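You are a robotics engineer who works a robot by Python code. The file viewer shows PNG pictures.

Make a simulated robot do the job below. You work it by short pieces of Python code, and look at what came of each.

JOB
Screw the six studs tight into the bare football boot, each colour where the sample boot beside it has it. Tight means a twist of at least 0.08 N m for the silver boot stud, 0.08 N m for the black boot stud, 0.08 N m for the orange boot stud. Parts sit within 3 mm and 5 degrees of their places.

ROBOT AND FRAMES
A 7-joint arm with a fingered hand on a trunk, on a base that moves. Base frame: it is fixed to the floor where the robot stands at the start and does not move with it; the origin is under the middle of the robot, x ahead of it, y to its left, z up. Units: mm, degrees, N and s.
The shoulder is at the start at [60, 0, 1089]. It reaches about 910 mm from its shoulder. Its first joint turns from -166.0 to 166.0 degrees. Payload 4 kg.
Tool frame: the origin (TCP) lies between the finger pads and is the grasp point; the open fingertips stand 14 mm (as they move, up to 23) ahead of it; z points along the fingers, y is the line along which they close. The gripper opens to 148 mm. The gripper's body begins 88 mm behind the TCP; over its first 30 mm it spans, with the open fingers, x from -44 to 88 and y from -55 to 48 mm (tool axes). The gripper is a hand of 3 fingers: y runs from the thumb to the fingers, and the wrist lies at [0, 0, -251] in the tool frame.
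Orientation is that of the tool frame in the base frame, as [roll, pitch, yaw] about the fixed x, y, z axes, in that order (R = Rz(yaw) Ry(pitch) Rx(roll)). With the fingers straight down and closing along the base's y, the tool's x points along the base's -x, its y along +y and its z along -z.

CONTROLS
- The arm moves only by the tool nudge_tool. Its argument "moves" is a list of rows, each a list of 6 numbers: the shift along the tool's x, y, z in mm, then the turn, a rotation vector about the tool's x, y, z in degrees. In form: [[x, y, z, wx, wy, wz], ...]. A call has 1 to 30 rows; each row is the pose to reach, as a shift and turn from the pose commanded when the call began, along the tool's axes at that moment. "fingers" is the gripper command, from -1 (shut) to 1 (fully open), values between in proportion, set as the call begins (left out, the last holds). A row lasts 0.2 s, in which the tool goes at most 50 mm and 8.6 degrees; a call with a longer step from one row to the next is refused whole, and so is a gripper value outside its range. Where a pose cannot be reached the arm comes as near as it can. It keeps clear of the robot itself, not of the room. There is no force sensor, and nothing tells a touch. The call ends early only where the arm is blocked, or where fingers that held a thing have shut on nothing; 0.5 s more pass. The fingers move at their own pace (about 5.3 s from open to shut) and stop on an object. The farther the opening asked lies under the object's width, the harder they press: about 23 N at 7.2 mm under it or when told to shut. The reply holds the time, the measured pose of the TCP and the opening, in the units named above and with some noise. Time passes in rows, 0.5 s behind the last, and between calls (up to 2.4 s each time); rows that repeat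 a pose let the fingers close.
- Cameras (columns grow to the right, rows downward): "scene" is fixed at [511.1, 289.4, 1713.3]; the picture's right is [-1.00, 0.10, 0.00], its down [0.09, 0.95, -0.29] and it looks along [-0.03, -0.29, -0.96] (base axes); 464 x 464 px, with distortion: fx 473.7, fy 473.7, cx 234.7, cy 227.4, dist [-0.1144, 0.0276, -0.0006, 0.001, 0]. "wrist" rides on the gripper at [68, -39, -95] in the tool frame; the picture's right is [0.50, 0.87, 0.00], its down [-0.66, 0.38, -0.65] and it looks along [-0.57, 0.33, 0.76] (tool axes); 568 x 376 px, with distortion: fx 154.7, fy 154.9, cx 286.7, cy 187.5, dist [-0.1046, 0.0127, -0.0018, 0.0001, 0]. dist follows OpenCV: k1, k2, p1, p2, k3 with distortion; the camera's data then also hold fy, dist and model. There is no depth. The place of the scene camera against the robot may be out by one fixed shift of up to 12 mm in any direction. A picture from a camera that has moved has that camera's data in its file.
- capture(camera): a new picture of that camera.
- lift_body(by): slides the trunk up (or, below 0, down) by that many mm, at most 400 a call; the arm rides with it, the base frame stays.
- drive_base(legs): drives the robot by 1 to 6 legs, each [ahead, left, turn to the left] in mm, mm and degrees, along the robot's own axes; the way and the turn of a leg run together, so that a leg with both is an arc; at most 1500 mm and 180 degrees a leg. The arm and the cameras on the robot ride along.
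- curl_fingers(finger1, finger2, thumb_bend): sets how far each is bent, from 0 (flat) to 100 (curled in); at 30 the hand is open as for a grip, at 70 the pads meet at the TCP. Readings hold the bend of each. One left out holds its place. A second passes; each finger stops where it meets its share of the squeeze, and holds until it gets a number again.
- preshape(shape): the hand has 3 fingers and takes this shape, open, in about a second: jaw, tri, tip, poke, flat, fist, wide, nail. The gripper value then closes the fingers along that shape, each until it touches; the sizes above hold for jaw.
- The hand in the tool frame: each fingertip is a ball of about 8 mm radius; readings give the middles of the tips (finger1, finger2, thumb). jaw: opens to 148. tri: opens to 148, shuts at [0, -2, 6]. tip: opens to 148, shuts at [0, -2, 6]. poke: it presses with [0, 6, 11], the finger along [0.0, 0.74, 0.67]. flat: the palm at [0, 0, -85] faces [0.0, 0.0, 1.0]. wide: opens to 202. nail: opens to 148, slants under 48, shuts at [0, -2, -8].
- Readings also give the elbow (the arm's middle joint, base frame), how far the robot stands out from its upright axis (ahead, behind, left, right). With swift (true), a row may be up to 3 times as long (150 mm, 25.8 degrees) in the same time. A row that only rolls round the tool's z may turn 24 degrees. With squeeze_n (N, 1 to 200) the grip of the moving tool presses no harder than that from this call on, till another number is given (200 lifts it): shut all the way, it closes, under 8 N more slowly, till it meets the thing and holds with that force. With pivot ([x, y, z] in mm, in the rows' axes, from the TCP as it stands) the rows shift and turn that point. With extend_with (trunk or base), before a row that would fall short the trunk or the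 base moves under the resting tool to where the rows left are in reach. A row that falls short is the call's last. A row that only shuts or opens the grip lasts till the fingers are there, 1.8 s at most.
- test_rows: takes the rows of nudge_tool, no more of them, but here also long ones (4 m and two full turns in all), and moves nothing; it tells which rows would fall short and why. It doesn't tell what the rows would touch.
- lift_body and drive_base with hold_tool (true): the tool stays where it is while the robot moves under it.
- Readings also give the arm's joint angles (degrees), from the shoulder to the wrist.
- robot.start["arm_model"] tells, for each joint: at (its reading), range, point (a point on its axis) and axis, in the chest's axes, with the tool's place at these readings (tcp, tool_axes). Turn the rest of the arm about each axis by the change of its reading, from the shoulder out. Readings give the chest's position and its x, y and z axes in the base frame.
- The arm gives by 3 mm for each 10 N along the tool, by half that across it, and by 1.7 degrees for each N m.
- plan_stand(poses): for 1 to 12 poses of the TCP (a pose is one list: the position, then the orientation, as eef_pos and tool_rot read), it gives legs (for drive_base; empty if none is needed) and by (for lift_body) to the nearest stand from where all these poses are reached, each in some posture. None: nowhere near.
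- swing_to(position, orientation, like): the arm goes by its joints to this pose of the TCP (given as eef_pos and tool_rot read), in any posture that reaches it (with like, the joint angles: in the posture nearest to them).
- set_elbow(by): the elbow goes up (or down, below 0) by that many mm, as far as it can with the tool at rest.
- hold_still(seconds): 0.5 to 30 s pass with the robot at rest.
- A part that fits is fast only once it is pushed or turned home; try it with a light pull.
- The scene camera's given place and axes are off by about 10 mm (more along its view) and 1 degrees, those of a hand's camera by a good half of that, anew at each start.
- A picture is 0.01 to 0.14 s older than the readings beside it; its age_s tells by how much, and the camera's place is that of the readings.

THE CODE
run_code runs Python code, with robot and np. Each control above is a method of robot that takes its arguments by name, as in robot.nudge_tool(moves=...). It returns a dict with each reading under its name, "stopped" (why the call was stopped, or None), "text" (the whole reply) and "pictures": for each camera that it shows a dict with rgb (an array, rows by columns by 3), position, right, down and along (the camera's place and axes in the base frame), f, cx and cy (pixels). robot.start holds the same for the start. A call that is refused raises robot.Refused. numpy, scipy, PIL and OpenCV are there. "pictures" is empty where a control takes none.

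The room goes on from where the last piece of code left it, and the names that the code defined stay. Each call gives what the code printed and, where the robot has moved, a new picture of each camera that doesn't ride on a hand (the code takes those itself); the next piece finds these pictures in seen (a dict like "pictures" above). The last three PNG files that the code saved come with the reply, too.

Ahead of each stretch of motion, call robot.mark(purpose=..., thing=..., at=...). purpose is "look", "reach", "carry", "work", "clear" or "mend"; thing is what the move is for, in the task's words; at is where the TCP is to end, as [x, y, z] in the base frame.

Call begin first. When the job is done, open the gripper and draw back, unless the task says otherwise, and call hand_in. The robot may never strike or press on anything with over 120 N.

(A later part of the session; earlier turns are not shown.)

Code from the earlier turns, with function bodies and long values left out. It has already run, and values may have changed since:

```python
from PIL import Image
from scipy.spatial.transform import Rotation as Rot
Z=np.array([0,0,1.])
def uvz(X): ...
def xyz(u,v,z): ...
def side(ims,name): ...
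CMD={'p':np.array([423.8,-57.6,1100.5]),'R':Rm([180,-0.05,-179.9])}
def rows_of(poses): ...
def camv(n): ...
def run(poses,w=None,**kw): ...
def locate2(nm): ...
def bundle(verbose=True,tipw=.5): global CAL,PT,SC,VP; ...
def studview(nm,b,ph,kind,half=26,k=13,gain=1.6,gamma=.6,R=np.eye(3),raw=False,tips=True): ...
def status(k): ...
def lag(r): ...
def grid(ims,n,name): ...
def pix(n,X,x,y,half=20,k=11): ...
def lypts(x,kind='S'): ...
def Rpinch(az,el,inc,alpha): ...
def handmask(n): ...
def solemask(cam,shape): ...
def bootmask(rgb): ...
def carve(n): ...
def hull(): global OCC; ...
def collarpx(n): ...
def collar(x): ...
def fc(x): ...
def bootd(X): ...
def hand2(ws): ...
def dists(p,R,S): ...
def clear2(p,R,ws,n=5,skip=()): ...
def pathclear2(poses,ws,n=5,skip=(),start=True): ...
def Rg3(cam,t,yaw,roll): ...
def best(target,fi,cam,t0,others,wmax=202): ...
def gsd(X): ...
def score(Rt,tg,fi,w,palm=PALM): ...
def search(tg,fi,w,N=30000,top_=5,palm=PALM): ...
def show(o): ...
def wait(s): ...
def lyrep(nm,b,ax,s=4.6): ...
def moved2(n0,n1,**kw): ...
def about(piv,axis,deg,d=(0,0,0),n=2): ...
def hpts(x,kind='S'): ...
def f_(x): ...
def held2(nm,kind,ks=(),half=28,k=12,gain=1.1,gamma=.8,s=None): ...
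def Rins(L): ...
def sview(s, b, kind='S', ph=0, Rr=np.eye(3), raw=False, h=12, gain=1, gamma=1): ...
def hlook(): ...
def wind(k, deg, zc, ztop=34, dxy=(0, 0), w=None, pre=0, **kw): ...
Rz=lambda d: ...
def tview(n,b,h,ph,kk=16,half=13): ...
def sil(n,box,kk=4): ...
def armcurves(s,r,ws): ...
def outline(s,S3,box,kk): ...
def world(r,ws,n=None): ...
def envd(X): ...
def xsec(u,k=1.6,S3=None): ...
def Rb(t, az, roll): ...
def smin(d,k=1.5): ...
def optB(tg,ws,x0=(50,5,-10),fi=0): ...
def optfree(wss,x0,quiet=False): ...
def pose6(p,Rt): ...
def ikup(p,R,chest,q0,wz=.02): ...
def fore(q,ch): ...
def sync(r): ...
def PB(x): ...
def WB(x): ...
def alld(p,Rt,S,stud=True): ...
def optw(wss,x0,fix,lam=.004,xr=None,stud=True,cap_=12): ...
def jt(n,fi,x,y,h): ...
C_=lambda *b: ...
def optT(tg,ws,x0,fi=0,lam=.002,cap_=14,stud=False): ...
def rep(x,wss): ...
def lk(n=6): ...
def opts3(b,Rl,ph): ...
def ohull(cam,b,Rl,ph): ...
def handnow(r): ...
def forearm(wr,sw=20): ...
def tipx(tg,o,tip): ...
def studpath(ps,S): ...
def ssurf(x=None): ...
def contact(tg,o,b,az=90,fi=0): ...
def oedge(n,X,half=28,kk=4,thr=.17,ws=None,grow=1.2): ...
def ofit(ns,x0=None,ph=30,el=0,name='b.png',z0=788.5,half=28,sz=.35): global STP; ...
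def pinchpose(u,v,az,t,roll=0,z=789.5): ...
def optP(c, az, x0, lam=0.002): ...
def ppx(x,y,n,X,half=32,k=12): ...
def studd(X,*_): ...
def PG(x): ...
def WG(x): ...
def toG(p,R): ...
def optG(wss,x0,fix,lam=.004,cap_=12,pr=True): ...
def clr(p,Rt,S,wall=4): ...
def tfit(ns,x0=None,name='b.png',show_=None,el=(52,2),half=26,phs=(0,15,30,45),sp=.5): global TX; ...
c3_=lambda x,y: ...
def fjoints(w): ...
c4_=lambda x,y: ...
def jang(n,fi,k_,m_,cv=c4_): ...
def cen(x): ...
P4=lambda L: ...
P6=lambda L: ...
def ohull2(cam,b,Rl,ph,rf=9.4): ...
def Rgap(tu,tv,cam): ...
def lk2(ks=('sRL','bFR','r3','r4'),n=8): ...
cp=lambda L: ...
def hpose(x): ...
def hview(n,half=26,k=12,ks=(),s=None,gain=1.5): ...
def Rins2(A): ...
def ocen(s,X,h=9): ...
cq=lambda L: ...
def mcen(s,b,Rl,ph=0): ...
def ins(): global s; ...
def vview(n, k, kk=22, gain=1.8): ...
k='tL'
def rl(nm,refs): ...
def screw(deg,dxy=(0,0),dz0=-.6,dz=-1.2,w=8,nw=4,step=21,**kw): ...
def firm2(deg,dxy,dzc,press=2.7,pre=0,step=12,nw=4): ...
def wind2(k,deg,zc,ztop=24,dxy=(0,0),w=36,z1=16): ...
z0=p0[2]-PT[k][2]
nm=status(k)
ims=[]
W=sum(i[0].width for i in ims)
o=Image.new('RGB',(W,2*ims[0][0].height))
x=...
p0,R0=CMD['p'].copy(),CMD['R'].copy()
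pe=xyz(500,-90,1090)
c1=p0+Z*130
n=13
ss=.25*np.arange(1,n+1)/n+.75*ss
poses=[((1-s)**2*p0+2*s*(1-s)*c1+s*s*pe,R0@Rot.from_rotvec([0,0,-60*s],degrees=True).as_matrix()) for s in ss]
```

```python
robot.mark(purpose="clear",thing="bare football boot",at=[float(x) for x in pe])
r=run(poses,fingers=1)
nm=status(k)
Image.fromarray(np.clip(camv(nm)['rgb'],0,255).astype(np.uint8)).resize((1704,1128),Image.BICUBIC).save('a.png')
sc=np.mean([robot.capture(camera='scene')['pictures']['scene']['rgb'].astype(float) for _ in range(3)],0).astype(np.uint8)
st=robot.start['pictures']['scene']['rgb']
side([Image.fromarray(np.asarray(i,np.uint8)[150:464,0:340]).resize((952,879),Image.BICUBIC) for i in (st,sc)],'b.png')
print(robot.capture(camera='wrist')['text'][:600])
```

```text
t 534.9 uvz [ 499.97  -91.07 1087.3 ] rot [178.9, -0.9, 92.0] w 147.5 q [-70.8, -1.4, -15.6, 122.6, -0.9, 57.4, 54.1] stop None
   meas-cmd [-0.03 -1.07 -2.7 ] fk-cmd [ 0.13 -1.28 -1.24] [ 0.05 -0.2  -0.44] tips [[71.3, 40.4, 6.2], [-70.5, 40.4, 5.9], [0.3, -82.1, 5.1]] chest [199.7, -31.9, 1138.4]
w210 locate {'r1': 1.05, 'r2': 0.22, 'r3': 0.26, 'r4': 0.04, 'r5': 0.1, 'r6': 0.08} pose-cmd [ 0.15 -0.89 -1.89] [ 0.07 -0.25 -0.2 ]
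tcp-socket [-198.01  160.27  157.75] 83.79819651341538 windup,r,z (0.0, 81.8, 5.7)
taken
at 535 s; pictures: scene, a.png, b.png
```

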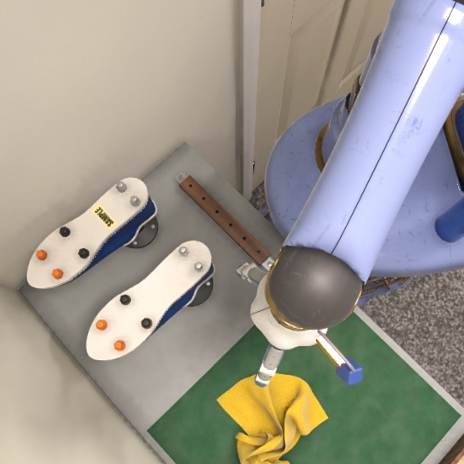

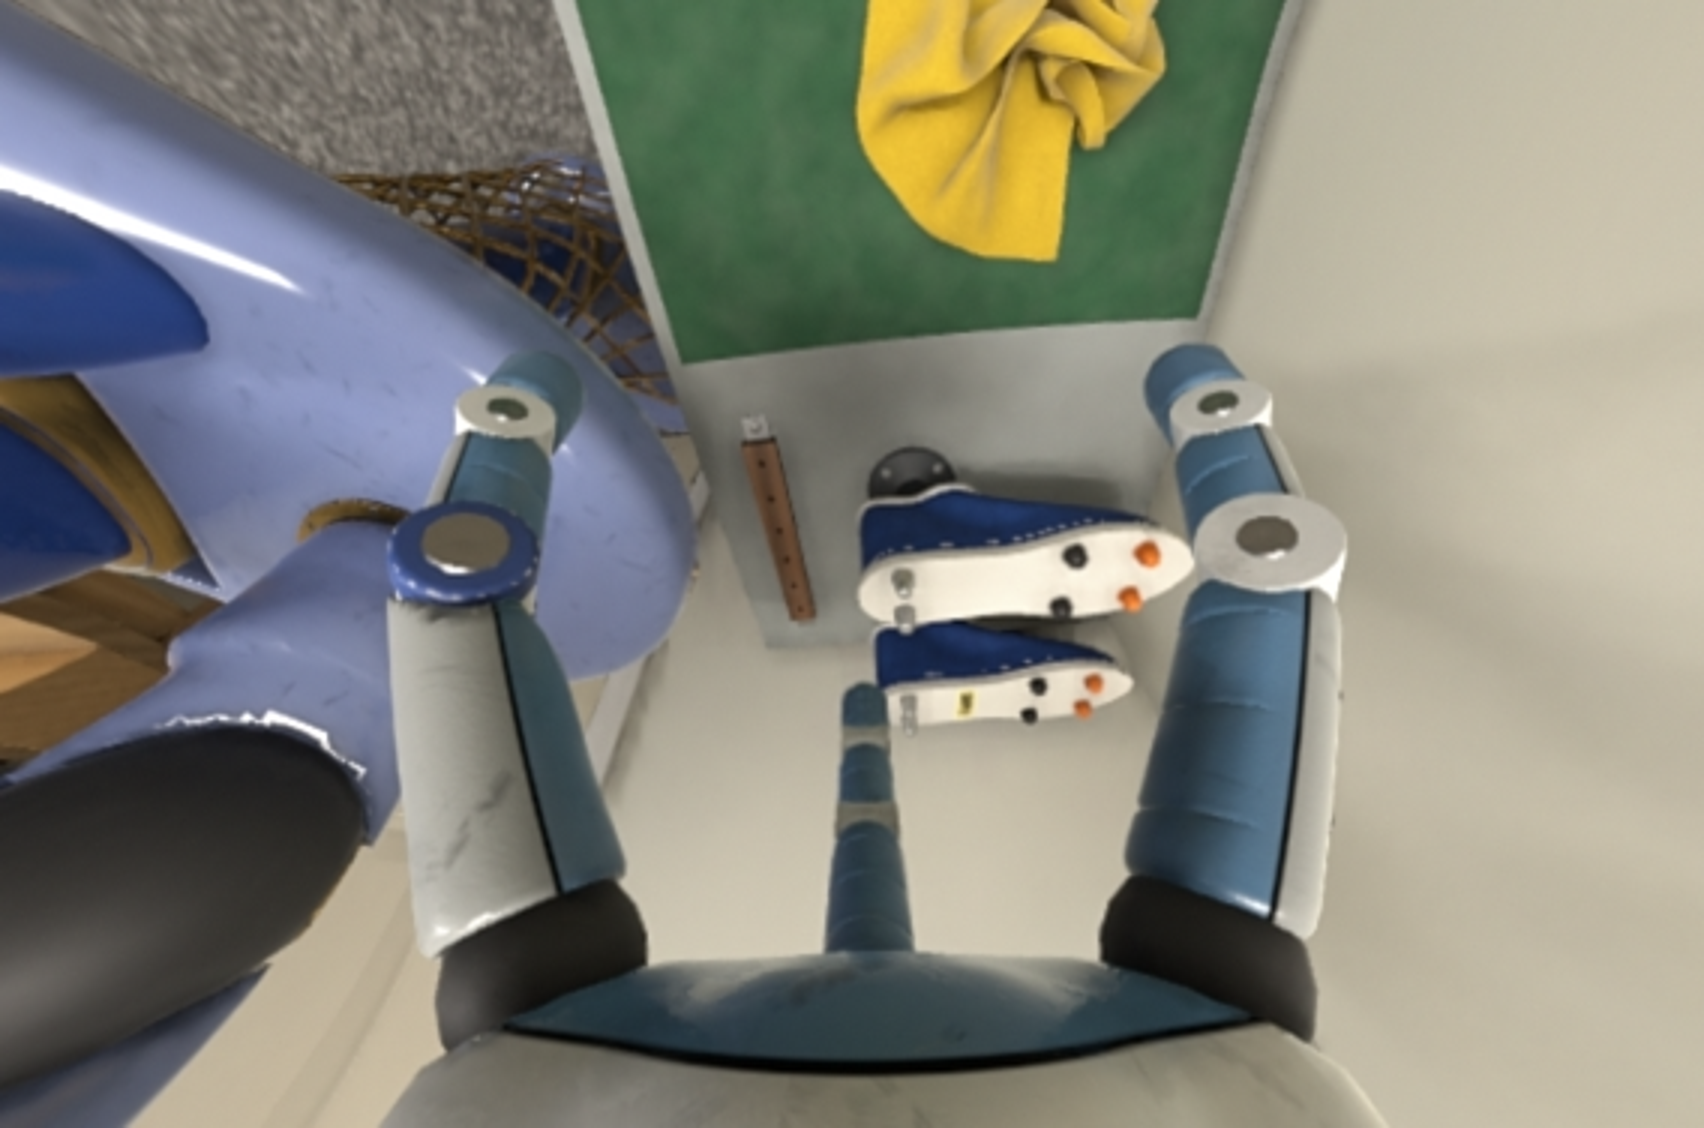

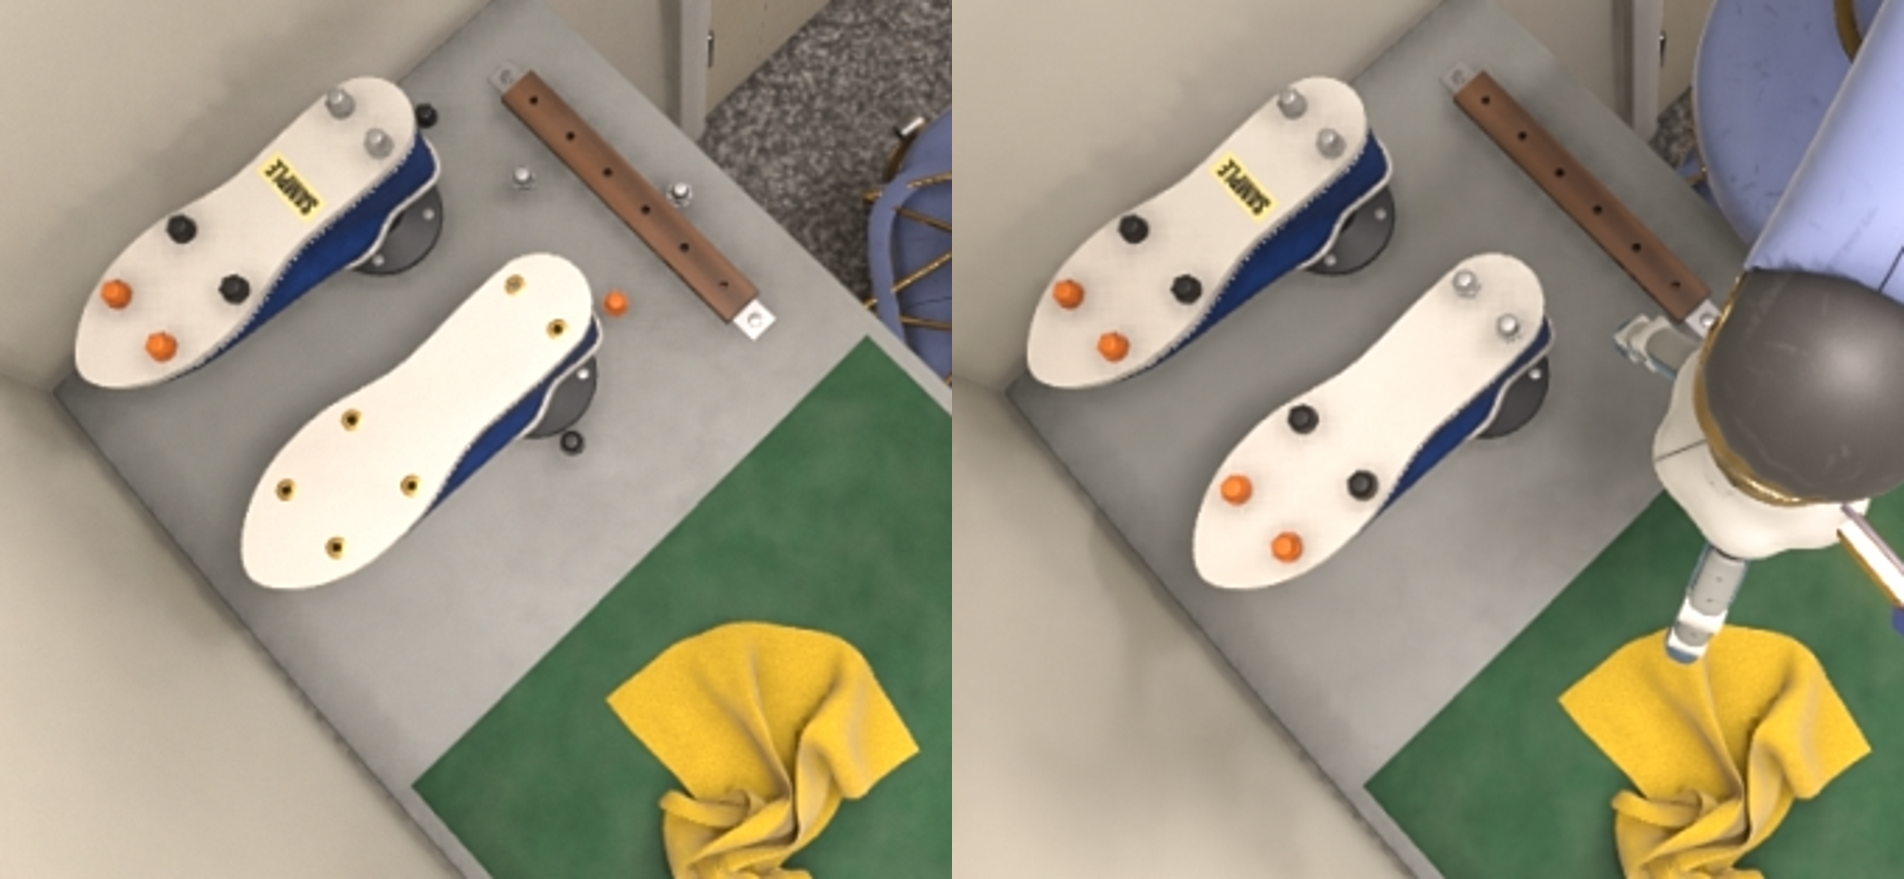

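```python
ims=[studview(nm,PT[q],30,kd,half=8,k=19,gain=1.1,gamma=.9,tips=False) for q,kd in (('hR','S'),('hL','S'),('mR','B'),('mL','B'),('tR','O'),('tL','O'))]
W=sum(i[0].width for i in ims);o=Image.new('RGB',(W,2*ims[0][0].height));x=0
for i in ims:o.paste(i[0],(x,0));o.paste(i[1],(x,i[0].height));x+=i[0].width
o.save('b.png');print(o.size)
```

```text
(1824, 608)
at 535 s; pictures: b.png
```

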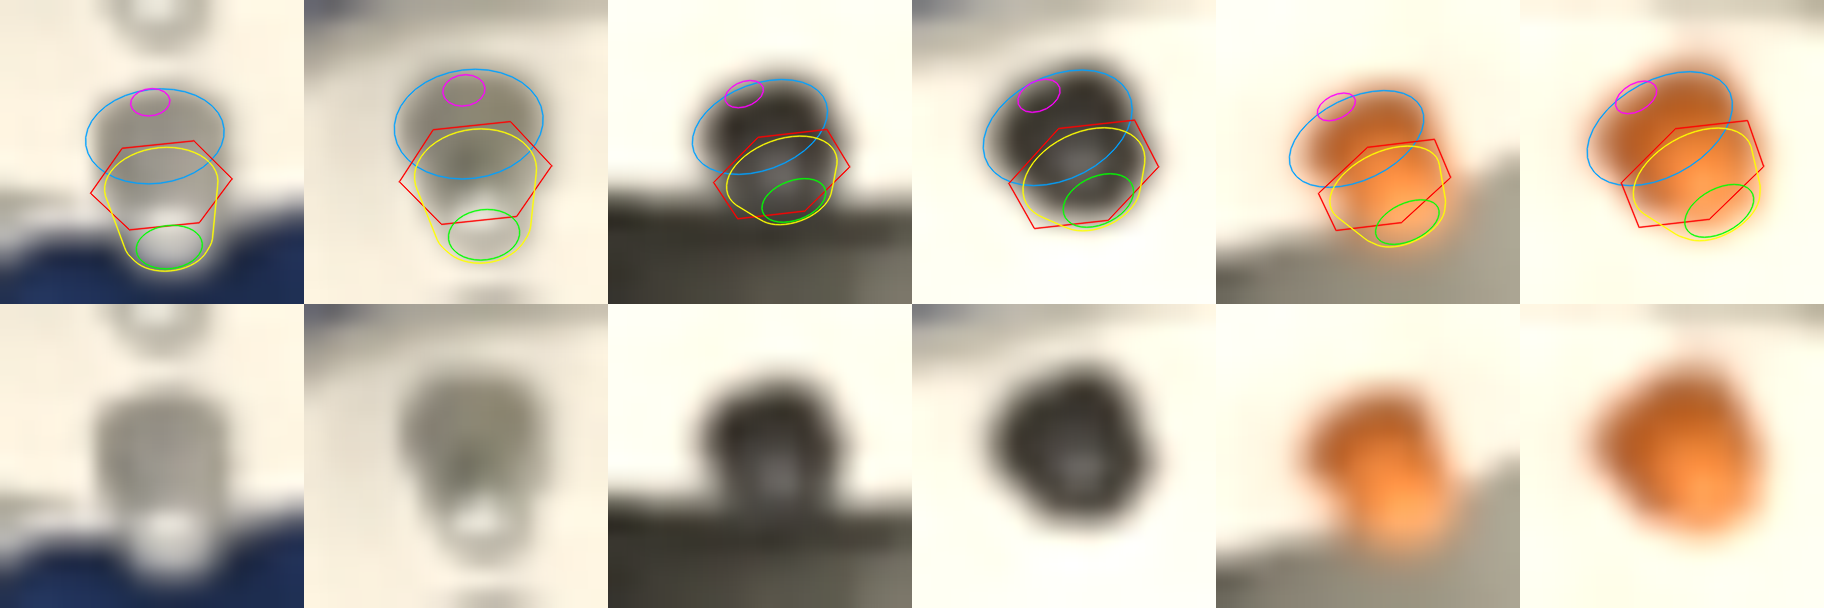

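Request:
hand_in()

```text
Handed in.
```

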